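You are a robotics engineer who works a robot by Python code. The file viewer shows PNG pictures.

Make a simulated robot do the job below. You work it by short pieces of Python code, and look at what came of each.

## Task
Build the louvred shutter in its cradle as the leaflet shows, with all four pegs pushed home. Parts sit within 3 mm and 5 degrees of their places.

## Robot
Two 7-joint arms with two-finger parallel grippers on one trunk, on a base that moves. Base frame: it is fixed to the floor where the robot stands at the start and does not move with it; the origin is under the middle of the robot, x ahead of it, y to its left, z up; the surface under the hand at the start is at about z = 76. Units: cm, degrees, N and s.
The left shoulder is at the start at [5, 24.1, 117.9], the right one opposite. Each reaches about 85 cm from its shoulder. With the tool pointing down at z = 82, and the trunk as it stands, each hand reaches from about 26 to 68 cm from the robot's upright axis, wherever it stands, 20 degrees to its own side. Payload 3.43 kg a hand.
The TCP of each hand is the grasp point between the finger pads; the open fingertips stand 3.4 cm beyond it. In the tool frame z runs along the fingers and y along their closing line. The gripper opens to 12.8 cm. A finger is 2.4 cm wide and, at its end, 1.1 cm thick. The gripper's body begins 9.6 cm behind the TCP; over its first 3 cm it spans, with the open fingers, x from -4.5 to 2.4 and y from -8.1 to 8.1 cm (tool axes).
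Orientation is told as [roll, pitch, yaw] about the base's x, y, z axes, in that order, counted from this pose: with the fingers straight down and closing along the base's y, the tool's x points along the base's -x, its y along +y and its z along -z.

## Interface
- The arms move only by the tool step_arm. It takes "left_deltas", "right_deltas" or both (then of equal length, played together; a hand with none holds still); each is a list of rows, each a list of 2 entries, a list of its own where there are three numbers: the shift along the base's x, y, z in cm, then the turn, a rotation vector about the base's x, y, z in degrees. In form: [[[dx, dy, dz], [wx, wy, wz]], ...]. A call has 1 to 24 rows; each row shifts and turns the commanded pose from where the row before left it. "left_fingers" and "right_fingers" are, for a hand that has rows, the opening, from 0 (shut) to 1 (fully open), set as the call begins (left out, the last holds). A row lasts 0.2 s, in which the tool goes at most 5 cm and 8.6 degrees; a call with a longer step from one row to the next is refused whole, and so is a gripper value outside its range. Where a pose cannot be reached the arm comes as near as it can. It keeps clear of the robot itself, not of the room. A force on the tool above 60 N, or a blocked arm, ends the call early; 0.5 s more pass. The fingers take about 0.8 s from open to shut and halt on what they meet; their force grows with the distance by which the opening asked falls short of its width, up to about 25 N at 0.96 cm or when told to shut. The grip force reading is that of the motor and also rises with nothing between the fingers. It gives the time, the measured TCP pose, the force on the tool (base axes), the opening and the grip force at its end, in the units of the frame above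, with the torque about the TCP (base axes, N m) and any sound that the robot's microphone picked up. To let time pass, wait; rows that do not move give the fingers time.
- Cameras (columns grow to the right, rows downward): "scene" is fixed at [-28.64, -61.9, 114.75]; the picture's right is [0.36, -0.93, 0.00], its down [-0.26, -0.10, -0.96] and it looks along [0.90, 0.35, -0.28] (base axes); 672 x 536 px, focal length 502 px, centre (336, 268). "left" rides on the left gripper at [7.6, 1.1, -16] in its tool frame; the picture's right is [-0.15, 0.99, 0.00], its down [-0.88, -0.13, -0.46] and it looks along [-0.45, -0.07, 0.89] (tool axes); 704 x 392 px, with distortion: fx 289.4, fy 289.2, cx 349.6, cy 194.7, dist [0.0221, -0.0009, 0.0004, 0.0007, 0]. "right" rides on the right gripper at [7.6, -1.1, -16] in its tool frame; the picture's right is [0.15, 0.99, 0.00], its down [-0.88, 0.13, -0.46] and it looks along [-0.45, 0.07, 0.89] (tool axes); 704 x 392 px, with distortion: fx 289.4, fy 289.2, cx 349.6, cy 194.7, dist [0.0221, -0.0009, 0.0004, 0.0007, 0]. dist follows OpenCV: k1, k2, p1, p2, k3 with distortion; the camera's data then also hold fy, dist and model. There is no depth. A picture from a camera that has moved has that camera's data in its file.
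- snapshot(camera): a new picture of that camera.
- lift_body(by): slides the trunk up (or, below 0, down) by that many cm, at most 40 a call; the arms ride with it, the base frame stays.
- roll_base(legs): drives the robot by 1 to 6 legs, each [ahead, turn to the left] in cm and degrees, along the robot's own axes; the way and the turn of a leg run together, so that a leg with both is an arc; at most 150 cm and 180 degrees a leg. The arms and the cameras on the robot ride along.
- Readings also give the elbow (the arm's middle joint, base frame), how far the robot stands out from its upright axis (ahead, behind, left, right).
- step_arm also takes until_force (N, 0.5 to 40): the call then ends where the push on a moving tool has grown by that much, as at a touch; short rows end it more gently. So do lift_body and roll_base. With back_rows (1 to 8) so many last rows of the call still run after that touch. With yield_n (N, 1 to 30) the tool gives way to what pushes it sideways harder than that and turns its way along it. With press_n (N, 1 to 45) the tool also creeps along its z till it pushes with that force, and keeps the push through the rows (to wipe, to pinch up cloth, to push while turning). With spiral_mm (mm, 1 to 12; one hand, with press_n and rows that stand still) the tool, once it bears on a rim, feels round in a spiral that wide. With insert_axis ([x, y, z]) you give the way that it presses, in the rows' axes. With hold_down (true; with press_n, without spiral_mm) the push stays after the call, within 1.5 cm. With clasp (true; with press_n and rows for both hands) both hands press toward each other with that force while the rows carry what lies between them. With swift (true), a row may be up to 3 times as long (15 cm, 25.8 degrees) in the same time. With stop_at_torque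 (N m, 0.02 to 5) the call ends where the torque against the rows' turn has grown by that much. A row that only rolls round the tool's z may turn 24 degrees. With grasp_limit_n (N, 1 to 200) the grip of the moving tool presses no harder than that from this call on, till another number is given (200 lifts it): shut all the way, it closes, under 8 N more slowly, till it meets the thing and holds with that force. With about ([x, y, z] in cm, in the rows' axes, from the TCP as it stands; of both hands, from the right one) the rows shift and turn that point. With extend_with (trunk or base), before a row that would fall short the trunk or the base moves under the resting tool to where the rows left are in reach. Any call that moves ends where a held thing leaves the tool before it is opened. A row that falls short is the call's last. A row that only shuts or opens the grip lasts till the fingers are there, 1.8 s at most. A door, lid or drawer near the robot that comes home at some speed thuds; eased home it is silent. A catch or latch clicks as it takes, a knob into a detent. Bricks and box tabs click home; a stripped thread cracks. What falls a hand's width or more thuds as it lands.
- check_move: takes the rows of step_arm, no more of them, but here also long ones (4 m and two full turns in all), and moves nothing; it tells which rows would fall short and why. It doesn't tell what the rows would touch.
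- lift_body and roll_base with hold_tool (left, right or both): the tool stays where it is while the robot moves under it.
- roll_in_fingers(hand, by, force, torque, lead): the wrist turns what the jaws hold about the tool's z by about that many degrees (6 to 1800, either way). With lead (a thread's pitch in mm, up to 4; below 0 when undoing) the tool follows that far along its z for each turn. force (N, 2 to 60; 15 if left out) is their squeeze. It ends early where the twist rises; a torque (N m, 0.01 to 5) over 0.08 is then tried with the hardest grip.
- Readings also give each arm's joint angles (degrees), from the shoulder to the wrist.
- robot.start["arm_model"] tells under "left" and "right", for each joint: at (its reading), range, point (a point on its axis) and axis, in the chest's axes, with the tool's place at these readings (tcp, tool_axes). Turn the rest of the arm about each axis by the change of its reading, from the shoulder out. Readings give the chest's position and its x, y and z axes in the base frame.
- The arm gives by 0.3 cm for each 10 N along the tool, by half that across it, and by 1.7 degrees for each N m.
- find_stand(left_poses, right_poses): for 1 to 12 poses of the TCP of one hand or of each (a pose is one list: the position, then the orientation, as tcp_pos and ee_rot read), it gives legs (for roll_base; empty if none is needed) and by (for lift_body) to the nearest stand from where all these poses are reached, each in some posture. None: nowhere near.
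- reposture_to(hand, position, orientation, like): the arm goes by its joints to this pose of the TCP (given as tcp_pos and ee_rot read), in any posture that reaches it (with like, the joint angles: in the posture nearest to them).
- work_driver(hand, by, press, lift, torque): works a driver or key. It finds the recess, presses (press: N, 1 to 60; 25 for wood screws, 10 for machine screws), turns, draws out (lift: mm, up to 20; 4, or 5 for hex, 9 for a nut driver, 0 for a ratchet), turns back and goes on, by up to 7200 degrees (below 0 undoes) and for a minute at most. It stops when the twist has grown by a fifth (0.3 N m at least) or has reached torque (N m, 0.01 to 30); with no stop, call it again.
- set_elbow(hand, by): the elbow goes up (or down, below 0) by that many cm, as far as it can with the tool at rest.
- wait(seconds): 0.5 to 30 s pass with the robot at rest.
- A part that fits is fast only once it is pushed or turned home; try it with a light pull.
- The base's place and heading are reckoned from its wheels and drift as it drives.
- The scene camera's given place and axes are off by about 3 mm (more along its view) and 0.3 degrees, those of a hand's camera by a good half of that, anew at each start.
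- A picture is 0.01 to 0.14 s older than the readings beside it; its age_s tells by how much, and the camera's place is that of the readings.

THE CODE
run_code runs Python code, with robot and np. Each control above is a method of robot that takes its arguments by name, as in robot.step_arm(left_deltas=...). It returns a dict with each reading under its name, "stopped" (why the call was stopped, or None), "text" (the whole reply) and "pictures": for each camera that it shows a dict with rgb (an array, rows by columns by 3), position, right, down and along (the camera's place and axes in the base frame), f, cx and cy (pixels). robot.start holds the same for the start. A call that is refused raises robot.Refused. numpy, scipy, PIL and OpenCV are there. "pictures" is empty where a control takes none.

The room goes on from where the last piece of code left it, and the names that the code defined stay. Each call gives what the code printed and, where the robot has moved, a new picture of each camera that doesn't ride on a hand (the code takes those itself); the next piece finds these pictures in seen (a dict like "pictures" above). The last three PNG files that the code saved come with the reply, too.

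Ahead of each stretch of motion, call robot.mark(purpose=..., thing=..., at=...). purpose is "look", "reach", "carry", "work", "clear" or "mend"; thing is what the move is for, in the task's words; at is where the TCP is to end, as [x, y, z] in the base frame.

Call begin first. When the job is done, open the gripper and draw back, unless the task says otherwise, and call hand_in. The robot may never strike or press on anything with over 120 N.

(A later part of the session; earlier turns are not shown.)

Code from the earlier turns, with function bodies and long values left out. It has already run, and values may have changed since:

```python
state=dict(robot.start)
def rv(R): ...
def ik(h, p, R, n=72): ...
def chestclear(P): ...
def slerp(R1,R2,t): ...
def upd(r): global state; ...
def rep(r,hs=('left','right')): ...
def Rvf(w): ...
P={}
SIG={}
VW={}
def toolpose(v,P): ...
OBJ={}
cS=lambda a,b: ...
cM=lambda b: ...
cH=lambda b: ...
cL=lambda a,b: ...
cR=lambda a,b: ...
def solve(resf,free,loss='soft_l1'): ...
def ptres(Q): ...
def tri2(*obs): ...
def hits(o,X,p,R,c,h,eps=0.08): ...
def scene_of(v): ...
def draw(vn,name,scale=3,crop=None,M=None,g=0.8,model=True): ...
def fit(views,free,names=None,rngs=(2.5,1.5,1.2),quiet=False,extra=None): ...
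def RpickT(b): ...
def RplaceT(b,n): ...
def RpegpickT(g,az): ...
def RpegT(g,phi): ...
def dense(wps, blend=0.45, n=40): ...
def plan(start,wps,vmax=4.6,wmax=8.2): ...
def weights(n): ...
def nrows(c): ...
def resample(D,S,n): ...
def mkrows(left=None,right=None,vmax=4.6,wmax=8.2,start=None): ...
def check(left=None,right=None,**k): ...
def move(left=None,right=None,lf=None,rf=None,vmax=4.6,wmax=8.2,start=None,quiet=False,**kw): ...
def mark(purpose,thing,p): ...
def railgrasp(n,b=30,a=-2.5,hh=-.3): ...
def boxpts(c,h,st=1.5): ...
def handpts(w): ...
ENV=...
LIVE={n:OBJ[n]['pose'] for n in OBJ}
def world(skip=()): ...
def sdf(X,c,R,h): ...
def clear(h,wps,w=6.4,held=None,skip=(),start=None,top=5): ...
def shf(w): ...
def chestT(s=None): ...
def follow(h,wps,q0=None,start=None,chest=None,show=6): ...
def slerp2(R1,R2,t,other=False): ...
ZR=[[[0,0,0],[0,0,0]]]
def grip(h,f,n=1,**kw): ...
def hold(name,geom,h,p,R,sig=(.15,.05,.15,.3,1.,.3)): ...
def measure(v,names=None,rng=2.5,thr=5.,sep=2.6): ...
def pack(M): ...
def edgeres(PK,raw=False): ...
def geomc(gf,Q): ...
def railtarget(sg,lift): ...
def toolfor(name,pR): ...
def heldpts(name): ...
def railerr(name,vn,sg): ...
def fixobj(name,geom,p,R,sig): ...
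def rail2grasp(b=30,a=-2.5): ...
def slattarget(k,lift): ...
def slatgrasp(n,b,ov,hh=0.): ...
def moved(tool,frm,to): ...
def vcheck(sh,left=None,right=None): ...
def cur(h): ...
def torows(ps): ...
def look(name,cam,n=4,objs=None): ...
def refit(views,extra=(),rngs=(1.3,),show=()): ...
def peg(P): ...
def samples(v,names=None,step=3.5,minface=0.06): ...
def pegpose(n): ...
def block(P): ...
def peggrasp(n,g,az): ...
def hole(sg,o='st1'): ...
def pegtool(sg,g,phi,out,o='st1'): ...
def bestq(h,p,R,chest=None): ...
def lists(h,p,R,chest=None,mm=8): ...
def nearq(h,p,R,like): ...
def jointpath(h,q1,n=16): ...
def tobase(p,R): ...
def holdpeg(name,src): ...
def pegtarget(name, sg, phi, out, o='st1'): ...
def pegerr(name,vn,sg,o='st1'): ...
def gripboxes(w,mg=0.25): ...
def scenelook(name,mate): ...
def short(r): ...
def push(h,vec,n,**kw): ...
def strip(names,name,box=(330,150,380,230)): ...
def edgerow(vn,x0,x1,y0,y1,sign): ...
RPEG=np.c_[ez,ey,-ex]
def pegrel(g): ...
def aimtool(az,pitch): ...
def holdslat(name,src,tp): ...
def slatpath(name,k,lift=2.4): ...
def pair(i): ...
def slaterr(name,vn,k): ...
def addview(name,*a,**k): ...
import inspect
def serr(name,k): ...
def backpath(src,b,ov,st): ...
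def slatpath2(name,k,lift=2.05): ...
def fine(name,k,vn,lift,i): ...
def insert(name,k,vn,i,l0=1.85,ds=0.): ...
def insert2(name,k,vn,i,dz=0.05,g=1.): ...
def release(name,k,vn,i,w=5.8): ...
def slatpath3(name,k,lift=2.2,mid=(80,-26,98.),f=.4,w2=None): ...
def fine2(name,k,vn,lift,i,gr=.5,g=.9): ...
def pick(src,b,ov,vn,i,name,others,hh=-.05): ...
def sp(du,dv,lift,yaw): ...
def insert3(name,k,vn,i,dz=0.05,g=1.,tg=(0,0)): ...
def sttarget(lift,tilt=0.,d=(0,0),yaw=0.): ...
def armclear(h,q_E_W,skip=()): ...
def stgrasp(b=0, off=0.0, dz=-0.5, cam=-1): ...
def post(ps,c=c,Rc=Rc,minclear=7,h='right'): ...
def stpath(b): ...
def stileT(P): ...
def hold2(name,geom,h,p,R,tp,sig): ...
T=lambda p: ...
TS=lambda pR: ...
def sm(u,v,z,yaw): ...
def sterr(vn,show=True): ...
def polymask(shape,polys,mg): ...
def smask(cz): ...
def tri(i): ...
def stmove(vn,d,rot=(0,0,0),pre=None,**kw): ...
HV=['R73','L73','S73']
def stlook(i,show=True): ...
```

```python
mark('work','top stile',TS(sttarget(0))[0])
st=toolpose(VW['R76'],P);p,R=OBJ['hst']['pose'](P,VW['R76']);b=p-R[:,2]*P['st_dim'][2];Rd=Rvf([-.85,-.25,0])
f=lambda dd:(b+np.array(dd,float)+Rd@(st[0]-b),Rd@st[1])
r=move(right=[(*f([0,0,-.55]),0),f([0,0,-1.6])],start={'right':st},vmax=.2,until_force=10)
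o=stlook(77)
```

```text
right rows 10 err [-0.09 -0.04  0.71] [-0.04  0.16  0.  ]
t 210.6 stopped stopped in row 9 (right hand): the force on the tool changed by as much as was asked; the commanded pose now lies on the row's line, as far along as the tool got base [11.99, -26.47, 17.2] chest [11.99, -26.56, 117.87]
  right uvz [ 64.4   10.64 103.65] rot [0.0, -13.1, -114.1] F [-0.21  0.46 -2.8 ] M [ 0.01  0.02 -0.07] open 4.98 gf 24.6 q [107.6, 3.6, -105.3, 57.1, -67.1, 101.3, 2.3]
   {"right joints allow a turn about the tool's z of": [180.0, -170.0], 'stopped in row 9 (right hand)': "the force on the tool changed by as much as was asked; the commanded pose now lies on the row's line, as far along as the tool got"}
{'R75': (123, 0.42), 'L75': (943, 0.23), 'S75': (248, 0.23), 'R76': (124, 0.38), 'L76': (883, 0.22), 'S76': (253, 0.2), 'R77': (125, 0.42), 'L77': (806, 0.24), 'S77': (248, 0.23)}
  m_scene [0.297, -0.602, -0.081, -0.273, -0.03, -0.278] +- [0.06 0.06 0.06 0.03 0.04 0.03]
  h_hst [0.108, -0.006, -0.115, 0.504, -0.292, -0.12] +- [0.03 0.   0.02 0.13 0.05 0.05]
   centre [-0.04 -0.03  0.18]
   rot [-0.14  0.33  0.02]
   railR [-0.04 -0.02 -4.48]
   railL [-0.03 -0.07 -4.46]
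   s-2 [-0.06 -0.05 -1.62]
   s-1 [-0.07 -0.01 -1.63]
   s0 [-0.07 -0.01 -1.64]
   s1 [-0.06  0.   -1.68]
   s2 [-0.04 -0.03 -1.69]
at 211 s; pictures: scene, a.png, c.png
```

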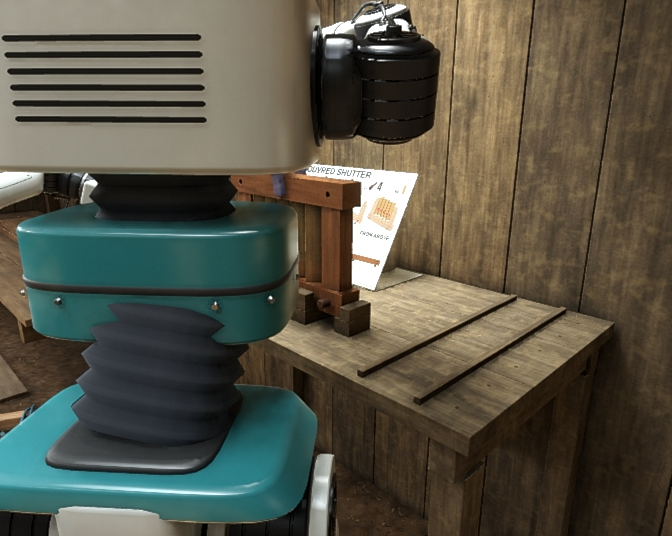

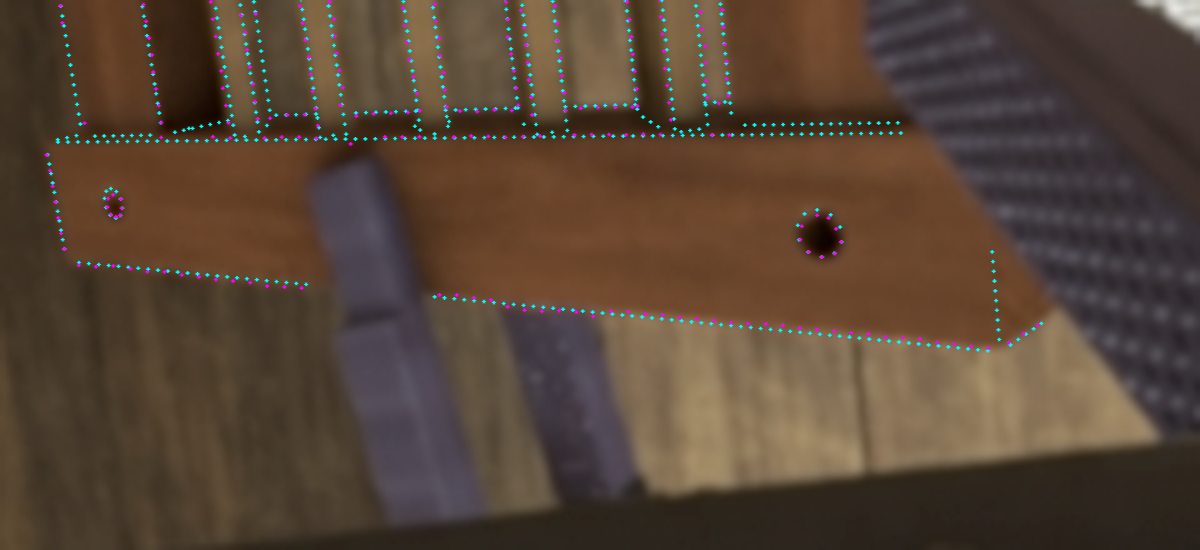

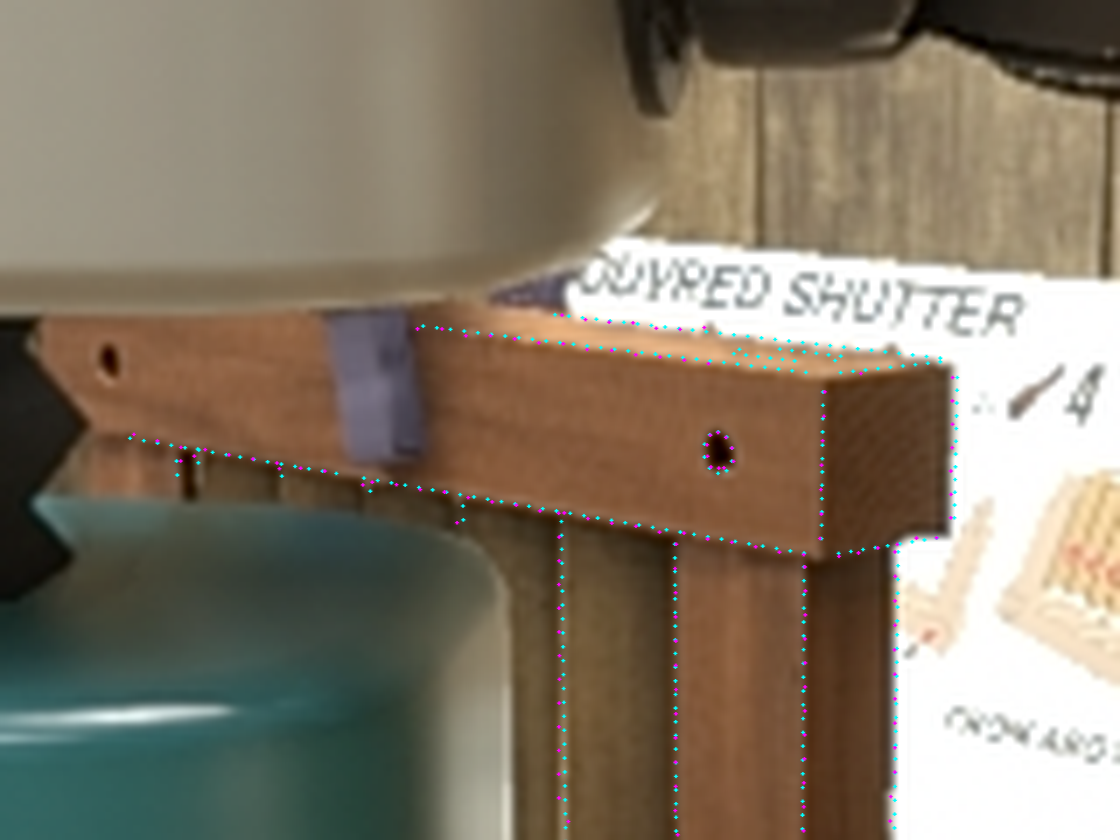

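```python
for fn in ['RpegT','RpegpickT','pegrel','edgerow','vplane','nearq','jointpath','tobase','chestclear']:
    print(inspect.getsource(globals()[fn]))
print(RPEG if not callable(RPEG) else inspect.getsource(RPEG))
for n in ('hp1','hp2'): print(n,OBJ[n]['rel'](P))
print(P['pg_dim'],P['pg0'],P['pg1'],list(ENV.keys()))
print(state['left_joint angles'])
```

```text
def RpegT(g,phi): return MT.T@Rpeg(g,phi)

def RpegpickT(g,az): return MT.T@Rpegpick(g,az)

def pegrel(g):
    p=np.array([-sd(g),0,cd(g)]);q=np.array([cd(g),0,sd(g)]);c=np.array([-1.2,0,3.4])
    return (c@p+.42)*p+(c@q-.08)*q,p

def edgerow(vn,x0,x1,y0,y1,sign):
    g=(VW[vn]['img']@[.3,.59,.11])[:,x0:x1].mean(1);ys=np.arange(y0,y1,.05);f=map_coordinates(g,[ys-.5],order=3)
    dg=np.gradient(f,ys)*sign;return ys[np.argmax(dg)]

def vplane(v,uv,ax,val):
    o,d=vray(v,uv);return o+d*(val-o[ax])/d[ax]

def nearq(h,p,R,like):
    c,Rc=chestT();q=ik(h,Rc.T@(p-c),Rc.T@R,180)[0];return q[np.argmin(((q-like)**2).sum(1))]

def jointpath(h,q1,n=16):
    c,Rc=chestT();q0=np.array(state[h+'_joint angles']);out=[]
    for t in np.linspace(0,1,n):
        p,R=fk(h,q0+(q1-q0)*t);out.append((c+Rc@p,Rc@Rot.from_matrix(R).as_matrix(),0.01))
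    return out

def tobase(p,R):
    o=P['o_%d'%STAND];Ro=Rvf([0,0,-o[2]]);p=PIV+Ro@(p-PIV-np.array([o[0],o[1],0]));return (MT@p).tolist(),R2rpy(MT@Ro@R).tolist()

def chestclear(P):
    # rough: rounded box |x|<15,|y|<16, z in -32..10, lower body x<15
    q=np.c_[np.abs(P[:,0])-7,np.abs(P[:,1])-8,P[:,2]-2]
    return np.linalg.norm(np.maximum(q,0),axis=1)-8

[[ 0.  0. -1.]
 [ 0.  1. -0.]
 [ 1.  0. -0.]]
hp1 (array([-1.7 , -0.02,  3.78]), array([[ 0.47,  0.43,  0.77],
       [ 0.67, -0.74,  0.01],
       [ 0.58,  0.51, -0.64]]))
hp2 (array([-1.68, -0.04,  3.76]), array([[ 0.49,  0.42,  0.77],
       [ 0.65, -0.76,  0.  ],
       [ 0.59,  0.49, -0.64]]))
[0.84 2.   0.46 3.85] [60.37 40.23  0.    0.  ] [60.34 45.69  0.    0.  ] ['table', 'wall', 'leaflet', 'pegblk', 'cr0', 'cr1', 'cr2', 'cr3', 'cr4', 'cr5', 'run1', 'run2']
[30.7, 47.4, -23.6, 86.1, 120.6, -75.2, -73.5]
at 211 s; pictures: none, as the robot has not moved
```

```python
p,R=OBJ['hst']['pose'](P,VW['R77']);fixobj('top',stileT,p,R,(.15,.15,.1,.3,.5,.4));del LIVE['hst']
tpR=toolpose(VW['R77'],P)
for nm,(c_,h_) in dict(rbody=(np.array([-1.,0,-13.]),np.array([3.6,6.5,3.4])),rcam=(np.array([8.,0,-17.5]),np.array([2.3,3,2.3])),rwrist=(np.array([0,0,-22.]),np.array([4,4,5.5])),rfing=(np.array([0,0,-3.1]),np.array([1.2,4.2,6.5]))).items(): ENV[nm]=(tpR[0]+tpR[1]@c_,tpR[1],h_)
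def hole(sg,o='st1'):
    p,R=OBJ[o]['pose'](P)
    if o=='st1': return p+R@np.array([-P['st_dim'][0]/2,sg*P['st_mort'][0]/2,-P['st_hole'][0]]),R[:,0]
    return p+R@np.array([P['st_dim'][0]/2,-sg*P['st_mort'][0]/2,-P['st_dim'][2]+P['st_holeT'][0]]),-R[:,0]
print(hole(-1,'top'),hole(1,'top'))
c,Rc=chestT()
def lpost(ps):
    r=ik('left',Rc.T@(ps[0]-c),Rc.T@ps[1],120)
    if r is None: return None
    q,E,Wp,m,_=r;cl=np.min([chestclear(E*(1-t)+Wp*t) for t in (0,.25,.5,.75,1)],axis=0)-5
    s=np.where((q[:,5]<0)&(np.abs(q[:,2])<120),np.minimum(m,cl*4),-99);i=np.argmax(s);return q[i].round(0).tolist(),round(m[i]),round(cl[i],1)
for sg in(-1,1):
    for phi in (0,20,40,55,70,85,100,120):
        t0=pegtarget('hp2',sg,phi,0,'top');t1=pegtarget('hp2',sg,phi,5.5,'top')
        print(sg,phi,t0[0].round(1),lpost(t0),lpost(t1),clear('left',[t0],w=1.65,start=t1,top=3))
```

```text
(array([ 62.13,  -2.92, 101.85]), array([ 1.  ,  0.01, -0.01])) (array([ 61.96,  24.45, 101.78]), array([ 1.  ,  0.01, -0.01]))
-1 0 [ 58.4  -2.9 103.7] ([83.0, 6.0, -77.0, 119.0, 53.0, -89.0, 66.0], 25, np.float64(6.9)) ([72.0, 6.0, -69.0, 131.0, 48.0, -103.0, 65.0], 12, np.float64(2.8)) [(0.59, ('fing', 'top.0'), 1.0), (2.34, ('fing', 'railR.1'), 1.0), (2.6, ('fing', 'railR.0'), 1.0)]
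-1 20 [ 58.4  -2.3 103.6] ([57.0, 7.0, -55.0, 120.0, 50.0, -91.0, 54.0], 24, np.float64(11.3)) ([48.0, 7.0, -49.0, 132.0, 47.0, -102.0, 53.0], 12, np.float64(7.2)) [(0.59, ('fing', 'top.0'), 1.0), (2.12, ('fing', 'railR.0'), 1.0), (2.33, ('fing', 'railR.1'), 1.0)]
-1 40 [ 58.4  -1.8 103.2] ([39.0, 3.0, -37.0, 118.0, 53.0, -89.0, 44.0], 26, np.float64(11.3)) ([29.0, 0.0, -30.0, 130.0, 51.0, -100.0, 42.0], 14, np.float64(7.8)) [(0.59, ('fing', 'top.0'), 1.0), (1.72, ('fing', 'railR.0'), 1.0), (2.33, ('fing', 'railR.1'), 1.0)]
-1 55 [ 58.4  -1.4 102.9] ([33.0, 6.0, -33.0, 116.0, 64.0, -80.0, 43.0], 28, np.float64(11.2)) ([20.0, -2.0, -22.0, 127.0, 59.0, -96.0, 39.0], 17, np.float64(4.7)) [(0.59, ('fing', 'top.0'), 1.0), (1.54, ('fing', 'railR.0'), 1.0), (2.33, ('fing', 'railR.1'), 1.0)]
-1 70 [ 58.4  -1.2 102.5] ([29.0, 11.0, -33.0, 112.0, 77.0, -67.0, 41.0], 32, np.float64(12.0)) ([16.0, 3.0, -20.0, 123.0, 71.0, -84.0, 39.0], 21, np.float64(6.0)) [(0.59, ('fing', 'top.0'), 1.0), (1.45, ('fing', 'railR.0'), 1.0), (2.33, ('fing', 'railR.1'), 1.0)]
-1 85 [ 58.4  -1.1 102. ] ([25.0, 14.0, -35.0, 107.0, 92.0, -57.0, 35.0], 37, np.float64(12.1)) ([11.0, 7.0, -20.0, 118.0, 84.0, -73.0, 36.0], 26, np.float64(7.0)) [(0.59, ('fing', 'top.0'), 1.0), (1.42, ('fing', 'railR.0'), 1.0), (2.34, ('fing', 'railR.1'), 1.0)]
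-1 100 [ 58.4  -1.2 101.5] ([25.0, 19.0, -43.0, 102.0, 115.0, -45.0, 23.0], 42, np.float64(13.2)) ([9.0, 14.0, -26.0, 113.0, 102.0, -59.0, 30.0], 31, np.float64(8.7)) [(0.59, ('fing', 'top.0'), 1.0), (1.42, ('fing', 'railR.0'), 1.0), (2.34, ('fing', 'railR.1'), 1.0)]
-1 120 [ 58.4  -1.4 100.9] ([66.0, 27.0, -108.0, 95.0, -128.0, -49.0, -58.0], 36, np.float64(17.7)) ([66.0, 35.0, -112.0, 106.0, -128.0, -49.0, -63.0], 35, np.float64(14.8)) [(0.59, ('fing', 'top.0'), 1.0), (1.49, ('fing', 'railR.0'), 1.0), (2.35, ('fing', 'railR.1'), 1.0)]
1 0 [ 58.3  24.5 103.6] ([72.0, 37.0, -59.0, 104.0, 67.0, -75.0, 19.0], 40, np.float64(24.4)) ([58.0, 41.0, -42.0, 115.0, 65.0, -84.0, 16.0], 29, np.float64(22.8)) [(0.59, ('fing', 'top.0'), 1.0), (2.22, ('fing', 'slat2.0'), 1.0), (2.33, ('fing', 'railL.1'), 1.0)]
1 20 [ 58.3  25.1 103.5] ([76.0, 42.0, -65.0, 94.0, 92.0, -64.0, 13.0], 50, np.float64(27.6)) ([61.0, 47.0, -46.0, 104.0, 87.0, -73.0, 14.0], 40, np.float64(27.0)) [(0.59, ('fing', 'top.0'), 1.0), (2.12, ('fing', 'railL.0'), 1.0), (2.33, ('fing', 'railL.1'), 1.0)]
1 40 [ 58.3  25.6 103.2] ([73.0, 42.0, -64.0, 82.0, 113.0, -63.0, 4.0], 51, np.float64(28.5)) ([66.0, 51.0, -57.0, 93.0, 113.0, -65.0, 6.0], 50, np.float64(29.4)) [(0.59, ('fing', 'top.0'), 1.0), (1.72, ('fing', 'railL.0'), 1.0), (2.32, ('fing', 'railL.1'), 1.0)]
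1 55 [ 58.3  25.9 102.8] ([63.0, 37.0, -52.0, 73.0, 119.0, -70.0, 2.0], 45, np.float64(26.9)) ([57.0, 47.0, -48.0, 84.0, 121.0, -70.0, 4.0], 43, np.float64(28.5)) [(0.59, ('fing', 'top.0'), 1.0), (1.54, ('fing', 'railL.0'), 1.0), (2.32, ('fing', 'railL.1'), 1.0)]
1 70 [ 58.3  26.1 102.4] ([58.0, 33.0, -44.0, 65.0, 125.0, -76.0, 2.0], 39, np.float64(25.2)) ([50.0, 41.0, -39.0, 76.0, 127.0, -76.0, 4.0], 37, np.float64(26.7)) [(0.59, ('fing', 'top.0'), 1.0), (1.44, ('fing', 'railL.0'), 1.0), (2.33, ('fing', 'railL.1'), 1.0)]
1 85 [ 58.3  26.2 101.9] ([53.0, 27.0, -36.0, 56.0, 129.0, -82.0, 4.0], 33, np.float64(23.2)) ([44.0, 35.0, -31.0, 69.0, 131.0, -81.0, 7.0], 33, np.float64(24.4)) [(0.59, ('fing', 'top.0'), 1.0), (1.41, ('fing', 'railL.0'), 1.0), (2.33, ('fing', 'railL.1'), 1.0)]
1 100 [ 58.3  26.2 101.5] ([49.0, 23.0, -31.0, 50.0, 135.0, -85.0, 6.0], 29, np.float64(21.3)) ([39.0, 29.0, -24.0, 64.0, 134.0, -85.0, 11.0], 30, np.float64(21.7)) [(0.59, ('fing', 'top.0'), 1.0), (1.41, ('fing', 'railL.0'), 1.0), (2.34, ('fing', 'railL.1'), 1.0)]
1 120 [ 58.2  26.  100.9] ([73.0, 27.0, -117.0, 45.0, -137.0, -88.0, -19.0], 27, np.float64(25.0)) ([32.0, 20.0, -13.0, 60.0, 136.0, -87.0, 19.0], 28, np.float64(17.5)) [(0.59, ('fing', 'top.0'), 1.0), (1.49, ('fing', 'railL.0'), 1.0), (2.34, ('fing', 'railL.1'), 1.0)]
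at 211 s; pictures: none, as the robot has not moved
```

```python
for n in('pg1','pg0'):
  for az in (20,35,50):
    g=peggrasp(n,50,az);pre=(g[0]-g[1][:,2]*2.5+[0,0,2.5],g[1])
    print(n,az,g[0].round(1),g[1][:,2].round(2),lpost(g),check(left=[pre,g])[1][:80])
    print('    ',clear('left',[pre],w=12.8,top=3),clear('left',[g],w=3.2,start=pre,top=4))
g=peggrasp('pg1',50,35);pre=(g[0]-g[1][:,2]*2.5+[0,0,2.5],g[1])
follow('left',[pre,g])
t1=pegtarget('hp2',-1,80,5.5,'top')
print(check(left=[pre,g,(g[0]+[0,0,5],g[1]),(np.array([50,28,96.]),slerp(g[1],t1[1],.5)),(t1[0]+[-1.5,5,0],t1[1]),t1,pegtarget('hp2',-1,80,0,'top')]))
```

```text
pg1 20 [58.7 45.1 83.6] [ 0.72  0.26 -0.64] ([83.0, 38.0, -116.0, 69.0, 61.0, -12.0, -140.0], 31, np.float64(28.0)) every row is in reach
     [(2.56, ('fing', 'pg0.2'), 1.0), (2.59, ('fing', 'pg0.1'), 1.0), (2.69, ('fing', 'pg0.0'), 1.0)] [(0.76, ('fing', 'pg1.2'), 0.75), (0.84, ('fing', 'pg1.1'), 1.0), (1.08, ('fing', 'pg1.0'), 0.75), (1.22, ('fing', 'pg1.5'), 1.0)]
pg1 35 [58.9 44.7 83.6] [ 0.63  0.44 -0.64] ([70.0, 38.0, -94.0, 74.0, 32.0, -35.0, -117.0], 53, np.float64(27.2)) every row is in reach
     [(2.92, ('fing', 'pg0.0'), 1.0), (2.97, ('fing', 'pg0.1'), 1.0), (3.15, ('fing', 'pg0.2'), 1.0)] [(0.77, ('fing', 'pg1.1'), 0.92), (0.8, ('fing', 'pg1.2'), 1.0), (0.93, ('fing', 'pg1.0'), 0.83), (1.21, ('fing', 'pg0.2'), 1.0)]
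pg1 50 [59.2 44.3 83.6] [ 0.49  0.59 -0.64] ([67.0, 31.0, -88.0, 74.0, 23.0, -52.0, -103.0], 54, np.float64(25.5)) every row is in reach
     [(3.85, ('fing', 'pg0.0'), 1.0), (4.0, ('fing', 'pg0.1'), 1.0), (4.26, ('fing', 'pg0.2'), 1.0)] [(0.76, ('fing', 'pg1.1'), 1.0), (0.82, ('fing', 'pg1.0'), 0.75), (0.89, ('fing', 'pg1.2'), 1.0), (1.17, ('fing', 'pg0.2'), 1.0)]
pg0 20 [58.7 39.6 83.6] [ 0.72  0.26 -0.64] ([75.0, 41.0, -103.0, 81.0, 39.0, -24.0, -126.0], 44, np.float64(28.0)) every row is in reach
     [(3.79, ('fing', 'cr5'), 1.0), (3.99, ('fing', 'pg1.0'), 1.0), (4.15, ('fing', 'pg1.1'), 1.0)] [(0.76, ('fing', 'pg0.2'), 0.75), (0.84, ('fing', 'pg0.1'), 1.0), (1.08, ('fing', 'pg0.0'), 0.75), (1.22, ('fing', 'pg0.5'), 1.0)]
pg0 35 [58.9 39.2 83.6] [ 0.63  0.44 -0.64] ([66.0, 38.0, -89.0, 85.0, 24.0, -44.0, -111.0], 58, np.float64(25.8)) every row is in reach
     [(3.89, ('fing', 'railL.0'), 0.89), (4.02, ('fing', 'cr5'), 1.0), (4.57, ('fing', 'st1.0'), 1.0)] [(0.77, ('fing', 'pg0.1'), 0.92), (0.8, ('fing', 'pg0.2'), 1.0), (0.93, ('fing', 'pg0.0'), 0.83), (1.22, ('fing', 'pg0.4'), 1.0)]
pg0 50 [59.2 38.9 83.6] [ 0.49  0.59 -0.64] ([67.0, 31.0, -91.0, 83.0, 19.0, -60.0, -96.0], 54, np.float64(24.3)) every row is in reach
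     [(2.21, ('fing', 'railL.0'), 1.0), (2.84, ('fing', 'top.0'), 0.85), (3.84, ('body', 'top.0'), 0.91)] [(0.76, ('fing', 'pg0.1'), 1.0), (0.82, ('fing', 'pg0.0'), 0.75), (0.89, ('fing', 'pg0.2'), 1.0), (1.22, ('fing', 'pg0.4'), 1.0)]
    (array([ 31.,  47., -23.,  86., 120., -76., -73.]), 39, array([  4.,  27., 100.]))
    (array([ 43.,  43., -30.,  79., 107., -83., -88.]), 32, array([  8.,  29., 102.]))
    (array([  51.,   37.,  -33.,   78.,   83.,  -86., -108.]), 29, array([ 13.,  29., 103.]))
    (array([  56.,   39.,  -46.,   81.,   70.,  -76., -121.]), 39, array([ 13.,  30., 105.]))
    (array([  50.,   36.,  -49.,   85.,   44.,  -63., -137.]), 35, array([ 13.,  29., 102.]))
    (array([  46.,   31.,  -51.,   74.,   27.,  -46., -146.]), 26, array([ 15.,  27., 100.]))
(40, 'every row is in reach')
at 211 s; pictures: scene
```

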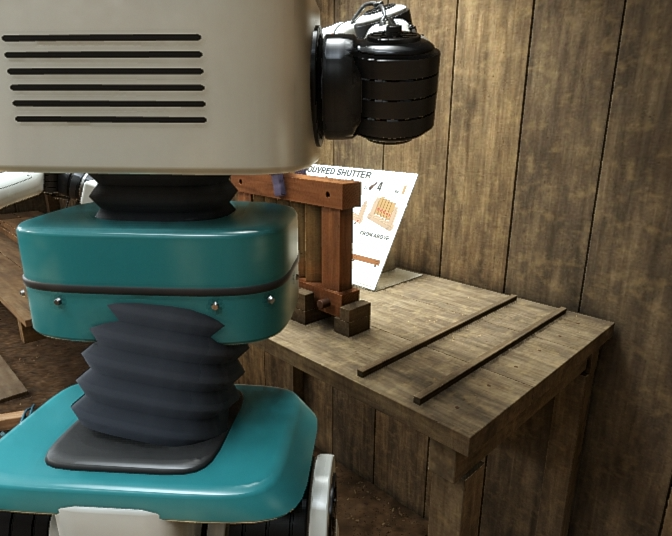

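```python
mark('work','top stile',cur('right')[0])
r=upd(robot.step_arm(right_deltas=ZR*2,press_n=4,hold_down=True));rep(r,['right'])
g=peggrasp('pg0',50,35);pre=(g[0]-g[1][:,2]*2.5+[0,0,2.5],g[1])
mark('reach','peg',g[0])
r=move(left=[pre],lf=3.2/12.8)
print({k:r[k] for k in ('right_tcp_pos','right_ee_rot','right_force','right_ft_torque')})
v=look('L78','left',6)
M=fit(['L78'],['n_L78'],names=['pg0','pg1','st1','railL','pegLB'])
print(P['n_L78'])
draw('L78','a.png',scale=2,M=M)
```

```text
t 211.2 stopped None base [12.0, -26.46, 17.2] chest [11.98, -26.55, 117.88]
  right uvz [ 64.35  10.63 103.65] rot [0.1, -13.1, -114.1] F [ 0.51  2.76 -1.8 ] M [-0.01  0.   -0.03] open 4.98 gf 24.4 q [107.7, 3.6, -105.3, 57.3, -67.2, 101.3, 2.5]
   {"right joints allow a turn about the tool's z of": [180.0, -170.0]}
left rows 20 err [ 0.22 -0.11  0.01] [-0.06  0.2   0.35]
t 215.9 stopped None base [12.0, -26.47, 17.2] chest [11.97, -26.57, 117.88]
  left uvz [57.52 38.03 87.69] rot [-0.1, 49.8, -169.1] F [-0.83 -0.6  -0.8 ] M [ 0.04  0.01 -0.02] open 3.17 gf 0.1 q [51.6, 38.8, -63.5, 94.1, 24.0, -56.5, -127.9]
   {"left joints allow a turn about the tool's z of": [110.0, -230.0]}
{'right_tcp_pos': [63.03, -16.91, 103.65], 'right_ee_rot': [0.0, -13.2, -114.1], 'right_force': [0.9, 0.7, 1.2], 'right_ft_torque': [0.03, 0.03, 0.0]}
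{'L78': (217, 0.17)}
[-0.05  0.07 -0.05  0.01 -0.01 -0.08]
at 216 s; pictures: scene, a.png
```

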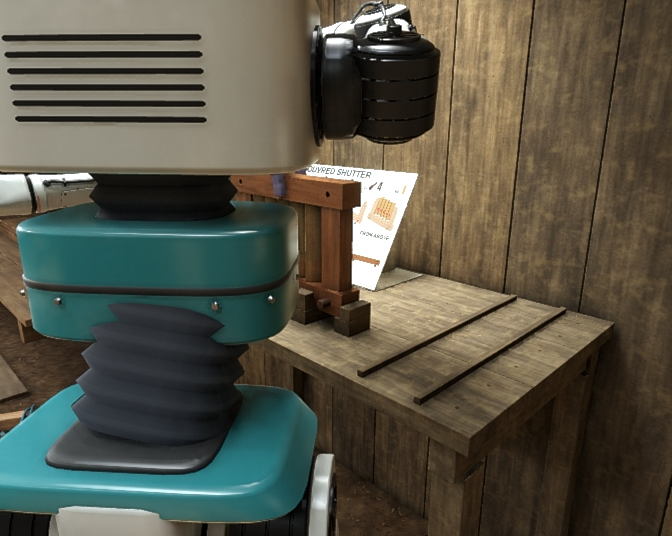

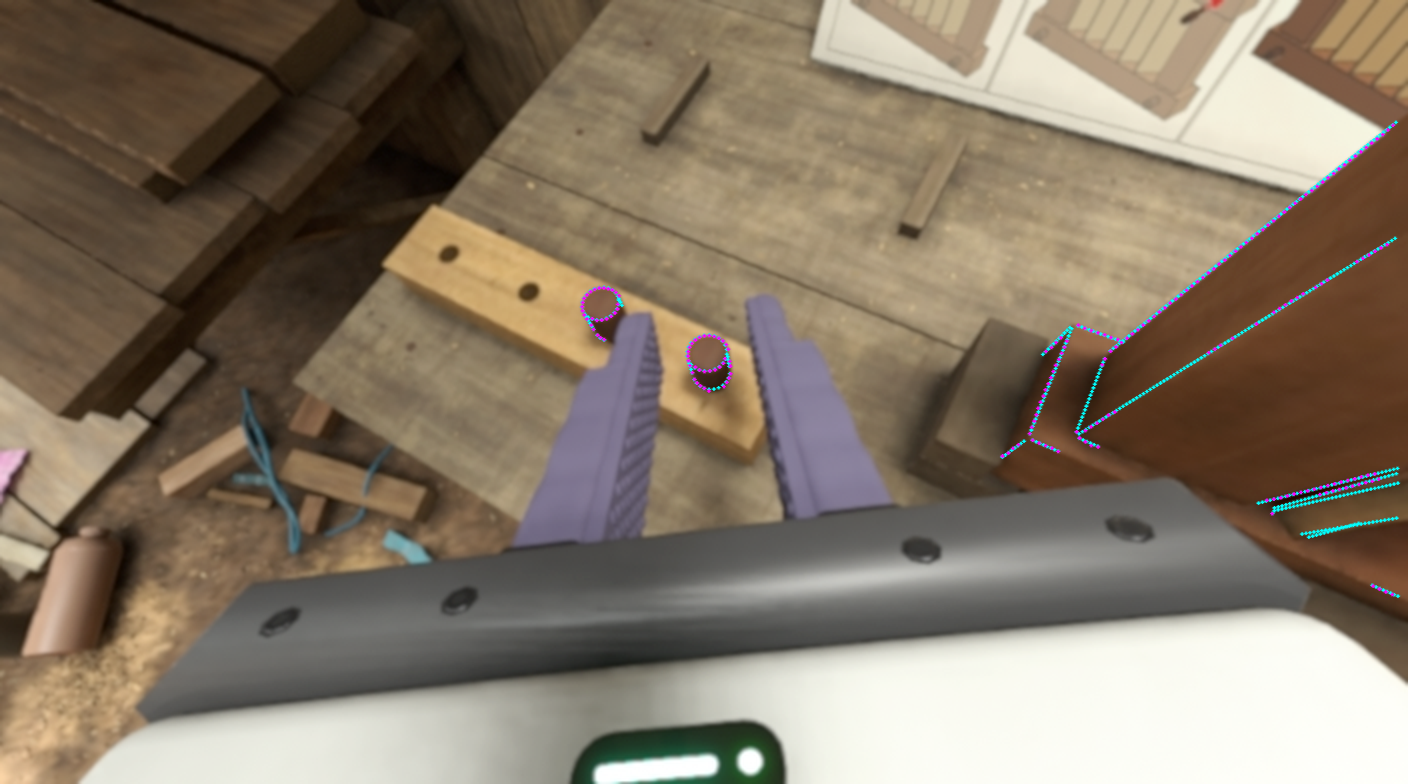

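```python
def pegpick(n,az,vn,i,name,others):
    st=toolpose(VW[vn],P);g=peggrasp(n,50,az)
    r=move(left=[g],start={'left':st},vmax=1.7)
    v=look('L%d'%i,'left',6);M=fit([v['name']],['n_'+v['name']],names=[n]+others);tp=toolpose(v,P);d=tp[0]-g[0];print(d,rv(tp[1]@g[1].T))
    if r['stopped'] or np.abs(d).max()>.3: draw(v['name'],'a.png',scale=2,M=M);return False
    grip('left',0)
    p,R=OBJ[n]['pose'](P);p=p-tp[1][:,1]*((p-tp[0])@tp[1][:,1]);hold2(name,peg,'left',p,R,tp,(.1,.05,.1,.5,1.,.5));del LIVE[n]
    v=look('L%d'%(i+1),'left',6);M=fit([v['name']],['n_'+v['name'],'h_'+name],names=[name]+others);print(OBJ[name]['rel'](P))
    draw(v['name'],'a.png',scale=5,crop=(270,90,450,230),M=M);return True
ok=pegpick('pg0',35,'L78',79,'hp3',['pg1','st1','railL'])
print(state['right_force'])
```

```text
left rows 4 err [-0.09  0.06  0.14] [ 0.11 -0.05 -0.24]
t 217.1 stopped None base [11.99, -26.47, 17.2] chest [11.97, -26.56, 117.88]
  left uvz [58.77 39.3  83.71] rot [-0.1, 50.1, -169.7] F [ 0.31  0.03 -0.3 ] M [0.   0.   0.01] open 3.17 gf 0.1 q [49.9, 35.3, -64.9, 85.0, 21.4, -49.2, -128.4]
   {"left joints allow a turn about the tool's z of": [110.0, -230.0]}
{'L79': (203, 0.19)}
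[-0.05  0.09  0.04] [ 0.15 -0.06 -0.23]
t 217.8 stopped None base [12.0, -26.47, 17.2] chest [11.97, -26.57, 117.88]
  left uvz [58.78 39.3  83.71] rot [-0.1, 50.1, -169.7] F [0.39 0.84 0.1 ] M [0.03 0.01 0.  ] open 1.65 gf 25.0 q [49.9, 35.3, -65.0, 85.0, 21.4, -49.2, -128.4]
   {"left joints allow a turn about the tool's z of": [110.0, -230.0]}
{'L80': (192, 0.14)}
  h_hp3 [-0.01, -0.002, -0.081, -0.055, -1.484, -0.067] +- [0.03 0.02 0.07 0.47 0.47 0.46]
(array([-1.63, -0.  ,  3.54]), array([[ 0.51,  0.35,  0.78],
       [ 0.57, -0.82, -0.  ],
       [ 0.64,  0.45, -0.62]]))
[-0.1, 0.6, 0.4]
at 218 s; pictures: scene, a.png
```

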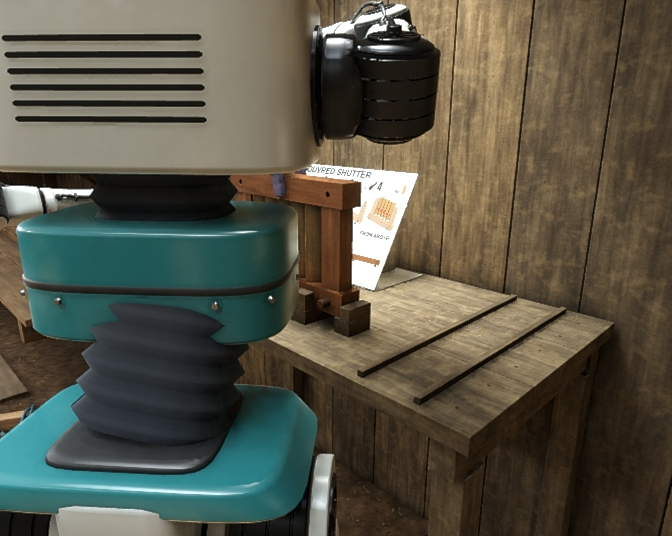

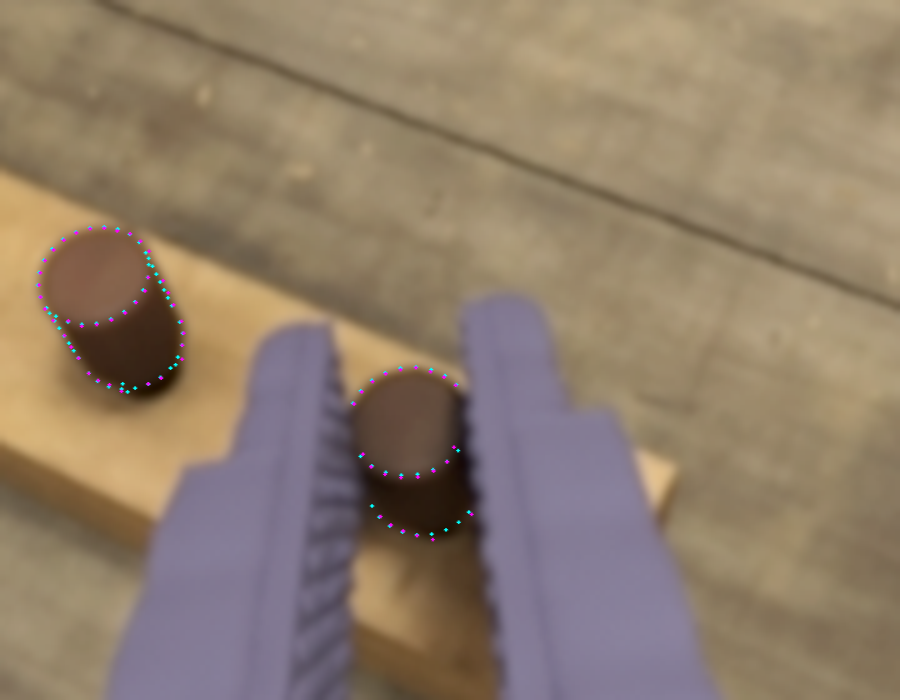

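```python
P['h_hp3'][:]=[0,0,-.04,0,0,0];SIG['h_hp3'][4]=.6
st=toolpose(VW['L80'],P);H=heldpts('hp3')
t1=pegtarget('hp3',-1,80,5.4,'top')
wp=[(st[0]+[0,0,4.6],st[1],.6),(st[0]+[-2,-1,8],st[1]),(np.array([49.5,24,98.]),slerp(st[1],t1[1],.6)),(t1[0]+[-1.5,5,0],t1[1]),t1]
print([x for x in clear('left',wp,w=1.65,held=H,skip=('hp3',),start=st,top=10)])
print(check(left=wp+[pegtarget('hp3',-1,80,0,'top')]))
follow('left',wp,show=7)
```

```text
[(-1.26, ('held', 'pegblk'), 0.03), (0.23, ('held', 'table'), 0.0), (1.55, ('held', 'rfing'), 0.85), (1.55, ('held', 'top.0'), 1.0), (1.56, ('fing', 'pegblk'), 0.0), (2.09, ('fing', 'pg1.2'), 0.0), (2.29, ('fing', 'pg1.1'), 0.0), (2.63, ('fing', 'pg1.0'), 0.0), (2.96, ('held', 'railR.0'), 1.0), (3.2, ('fing', 'pg1.5'), 0.0)]
(24, 'every row is in reach')
    (array([  51.,   36.,  -67.,   85.,   22.,  -49., -127.]), 45, array([ 14.,  28., 102.]))
    (array([  51.,   46.,  -63.,  105.,   20.,  -53., -132.]), 40, array([  9.,  30., 104.]))
    (array([  36.,   56.,  -57.,  115.,    1.,  -31., -141.]), 31, array([  2.,  28., 103.]))
    (array([  22.,   59.,  -46.,  116.,  -17.,   -4., -149.]), 23, array([ -2.,  26., 103.]))
    (array([   6.,   43.,  -19.,  115.,  -67.,   31., -130.]), 42, array([-1., 20., 95.]))
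    (array([  16.,   38.,  -27.,  116.,  -70.,   46., -145.]), 27, array([ 4., 21., 94.]))
    (array([  25.,   26.,  -39.,  119.,  -87.,   51., -141.]), 31, array([11., 20., 93.]))
at 218 s; pictures: scene
```

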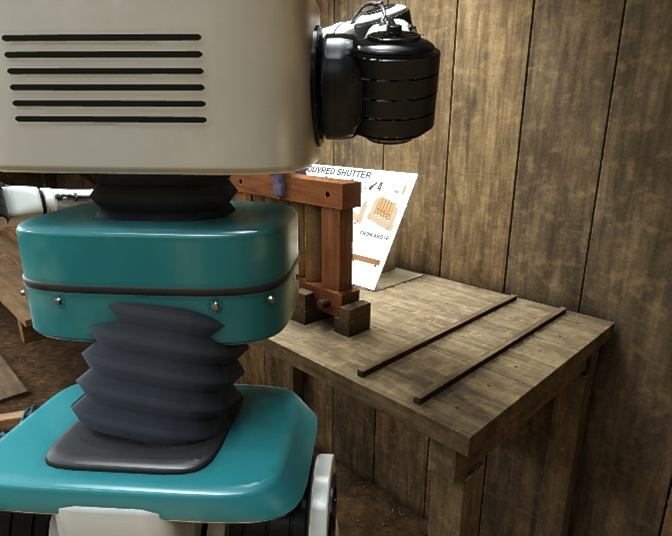

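```python
wp=[(st[0]+[0,0,4.6],st[1],.6),(st[0]+[-2,-1,8],st[1]),(np.array([49.5,24,97.]),slerp(st[1],t1[1],.55)),(t1[0]+[-3.5,4,0],t1[1]),t1]
print([x for x in clear('left',wp,w=1.65,held=H,skip=('hp3',),start=st,top=14) if x[2]>.1],check(left=wp))
mark('carry','peg',pegtarget('hp3',-1,80,0,'top')[0])
r=move(left=wp,start={'left':st},vmax=4.2)
print({k:r[k] for k in ('right_tcp_pos','right_ee_rot','right_force','right_ft_torque')})
v=look('L81','left',8);s=scenelook('S81','L81');s['occ']=s['occ'][1:];s['mask']=smask(state['chest position'][2])
draw('L81','a.png',scale=2);draw('S81','c.png',scale=7,crop=(245,140,385,250))
```

```text
[(1.55, ('held', 'top.0'), 1.0), (2.96, ('held', 'railR.0'), 1.0), (3.02, ('held', 'rfing'), 0.82), (3.3, ('held', 'railR.1'), 1.0)] (22, 'every row is in reach')
left rows 23 err [-0.11  0.03 -0.01] [-0.29  0.41  0.03]
t 222.9 stopped None base [11.99, -26.46, 17.2] chest [12.04, -26.6, 117.9]
  left uvz [ 53.03  -1.25 102.18] rot [-82.1, -5.7, 15.4] F [-0.21  0.23  0.2 ] M [0.01 0.05 0.03] open 1.64 gf 25.8 q [36.9, 36.9, -54.2, 119.7, -76.6, 36.3, -144.0]
   {"left joints allow a turn about the tool's z of": [30.0, -360.0]}
{'right_tcp_pos': [63.03, -16.91, 103.65], 'right_ee_rot': [0.0, -13.2, -114.1], 'right_force': [0.2, 0.0, -2.6], 'right_ft_torque': [0.12, -0.02, -0.01]}
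at 223 s; pictures: scene, a.png, c.png
```

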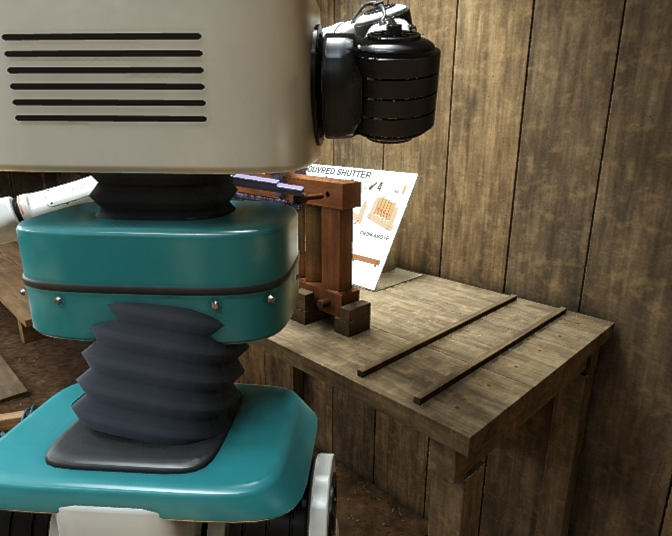

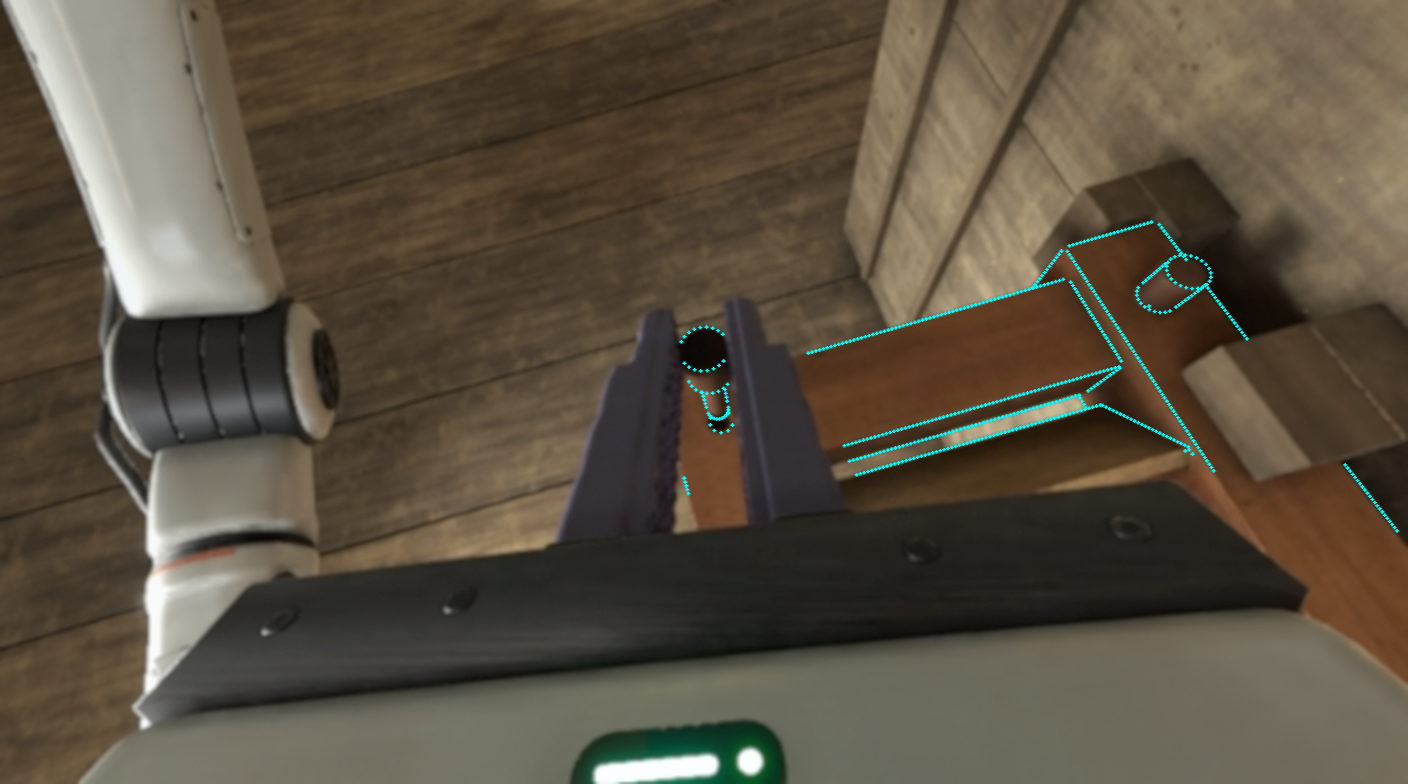

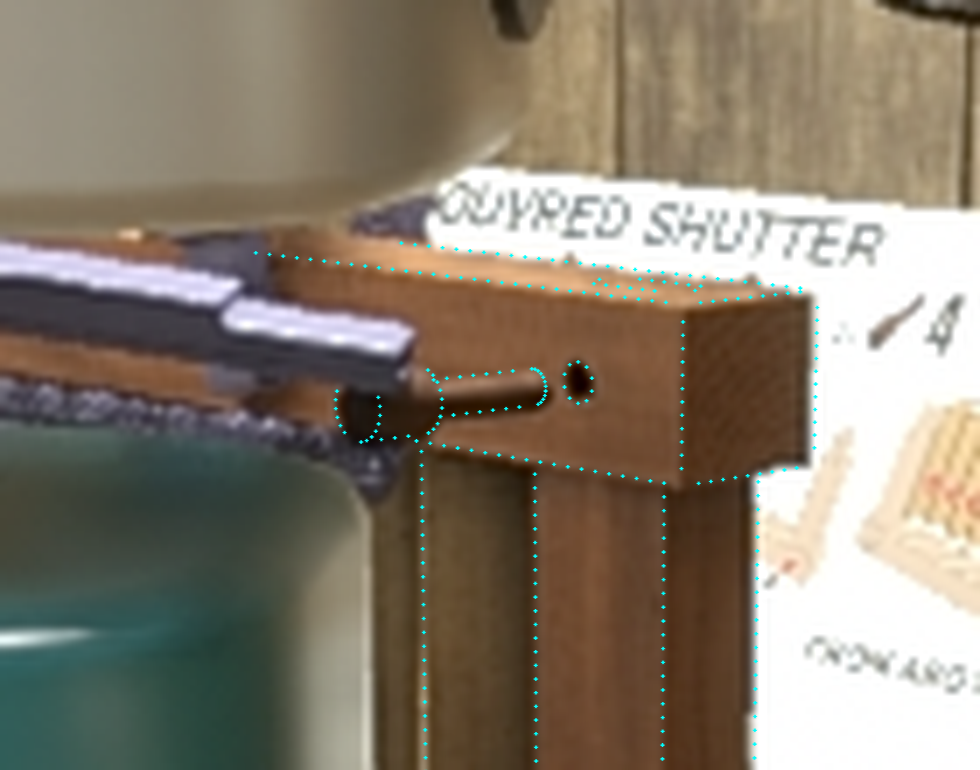

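```python
SIG['f_top']=np.array([.06,.06,.06,.15,.3,.2])
M=fit(['L81','S81'],['n_L81','h_hp3','f_top','m_scene','st_holeT'])
print(P['n_L81']);print(pegerr('hp3','L81',-1,'top'))
draw('L81','a.png',scale=9,crop=(310,140,410,260),M=M);draw('S81','c.png',scale=12,crop=(280,165,370,220),M=M)
draw('L81','b.png',scale=9,crop=(310,140,410,260),model=False,g=.6)
```

```text
{'L81': (334, 0.28), 'S81': (258, 0.2)}
  h_hp3 [0.039, 0.007, 0.01, -0.097, 1.288, -0.092] +- [0.02 0.01 0.03 0.39 0.18 0.35]
  f_top [-0.019, 0.011, 0.029, -0.033, 0.089, -0.041] +- [0.04 0.02 0.03 0.12 0.26 0.16]
  m_scene [0.242, -0.67, -0.06, -0.259, -0.044, -0.301] +- [0.07 0.08 0.06 0.03 0.04 0.03]
  st_holeT [2.223] +- [0.1]
[ 0.01  0.02 -0.06  0.01  0.08  0.  ]
('tip', array([-1.55, -0.17, -0.1 ]), 'head', array([-5.4 , -0.11, -0.03]), 'tilt', array([-0.01,  0.68, -1.2 ]))
at 223 s; pictures: a.png, c.png, b.png
```

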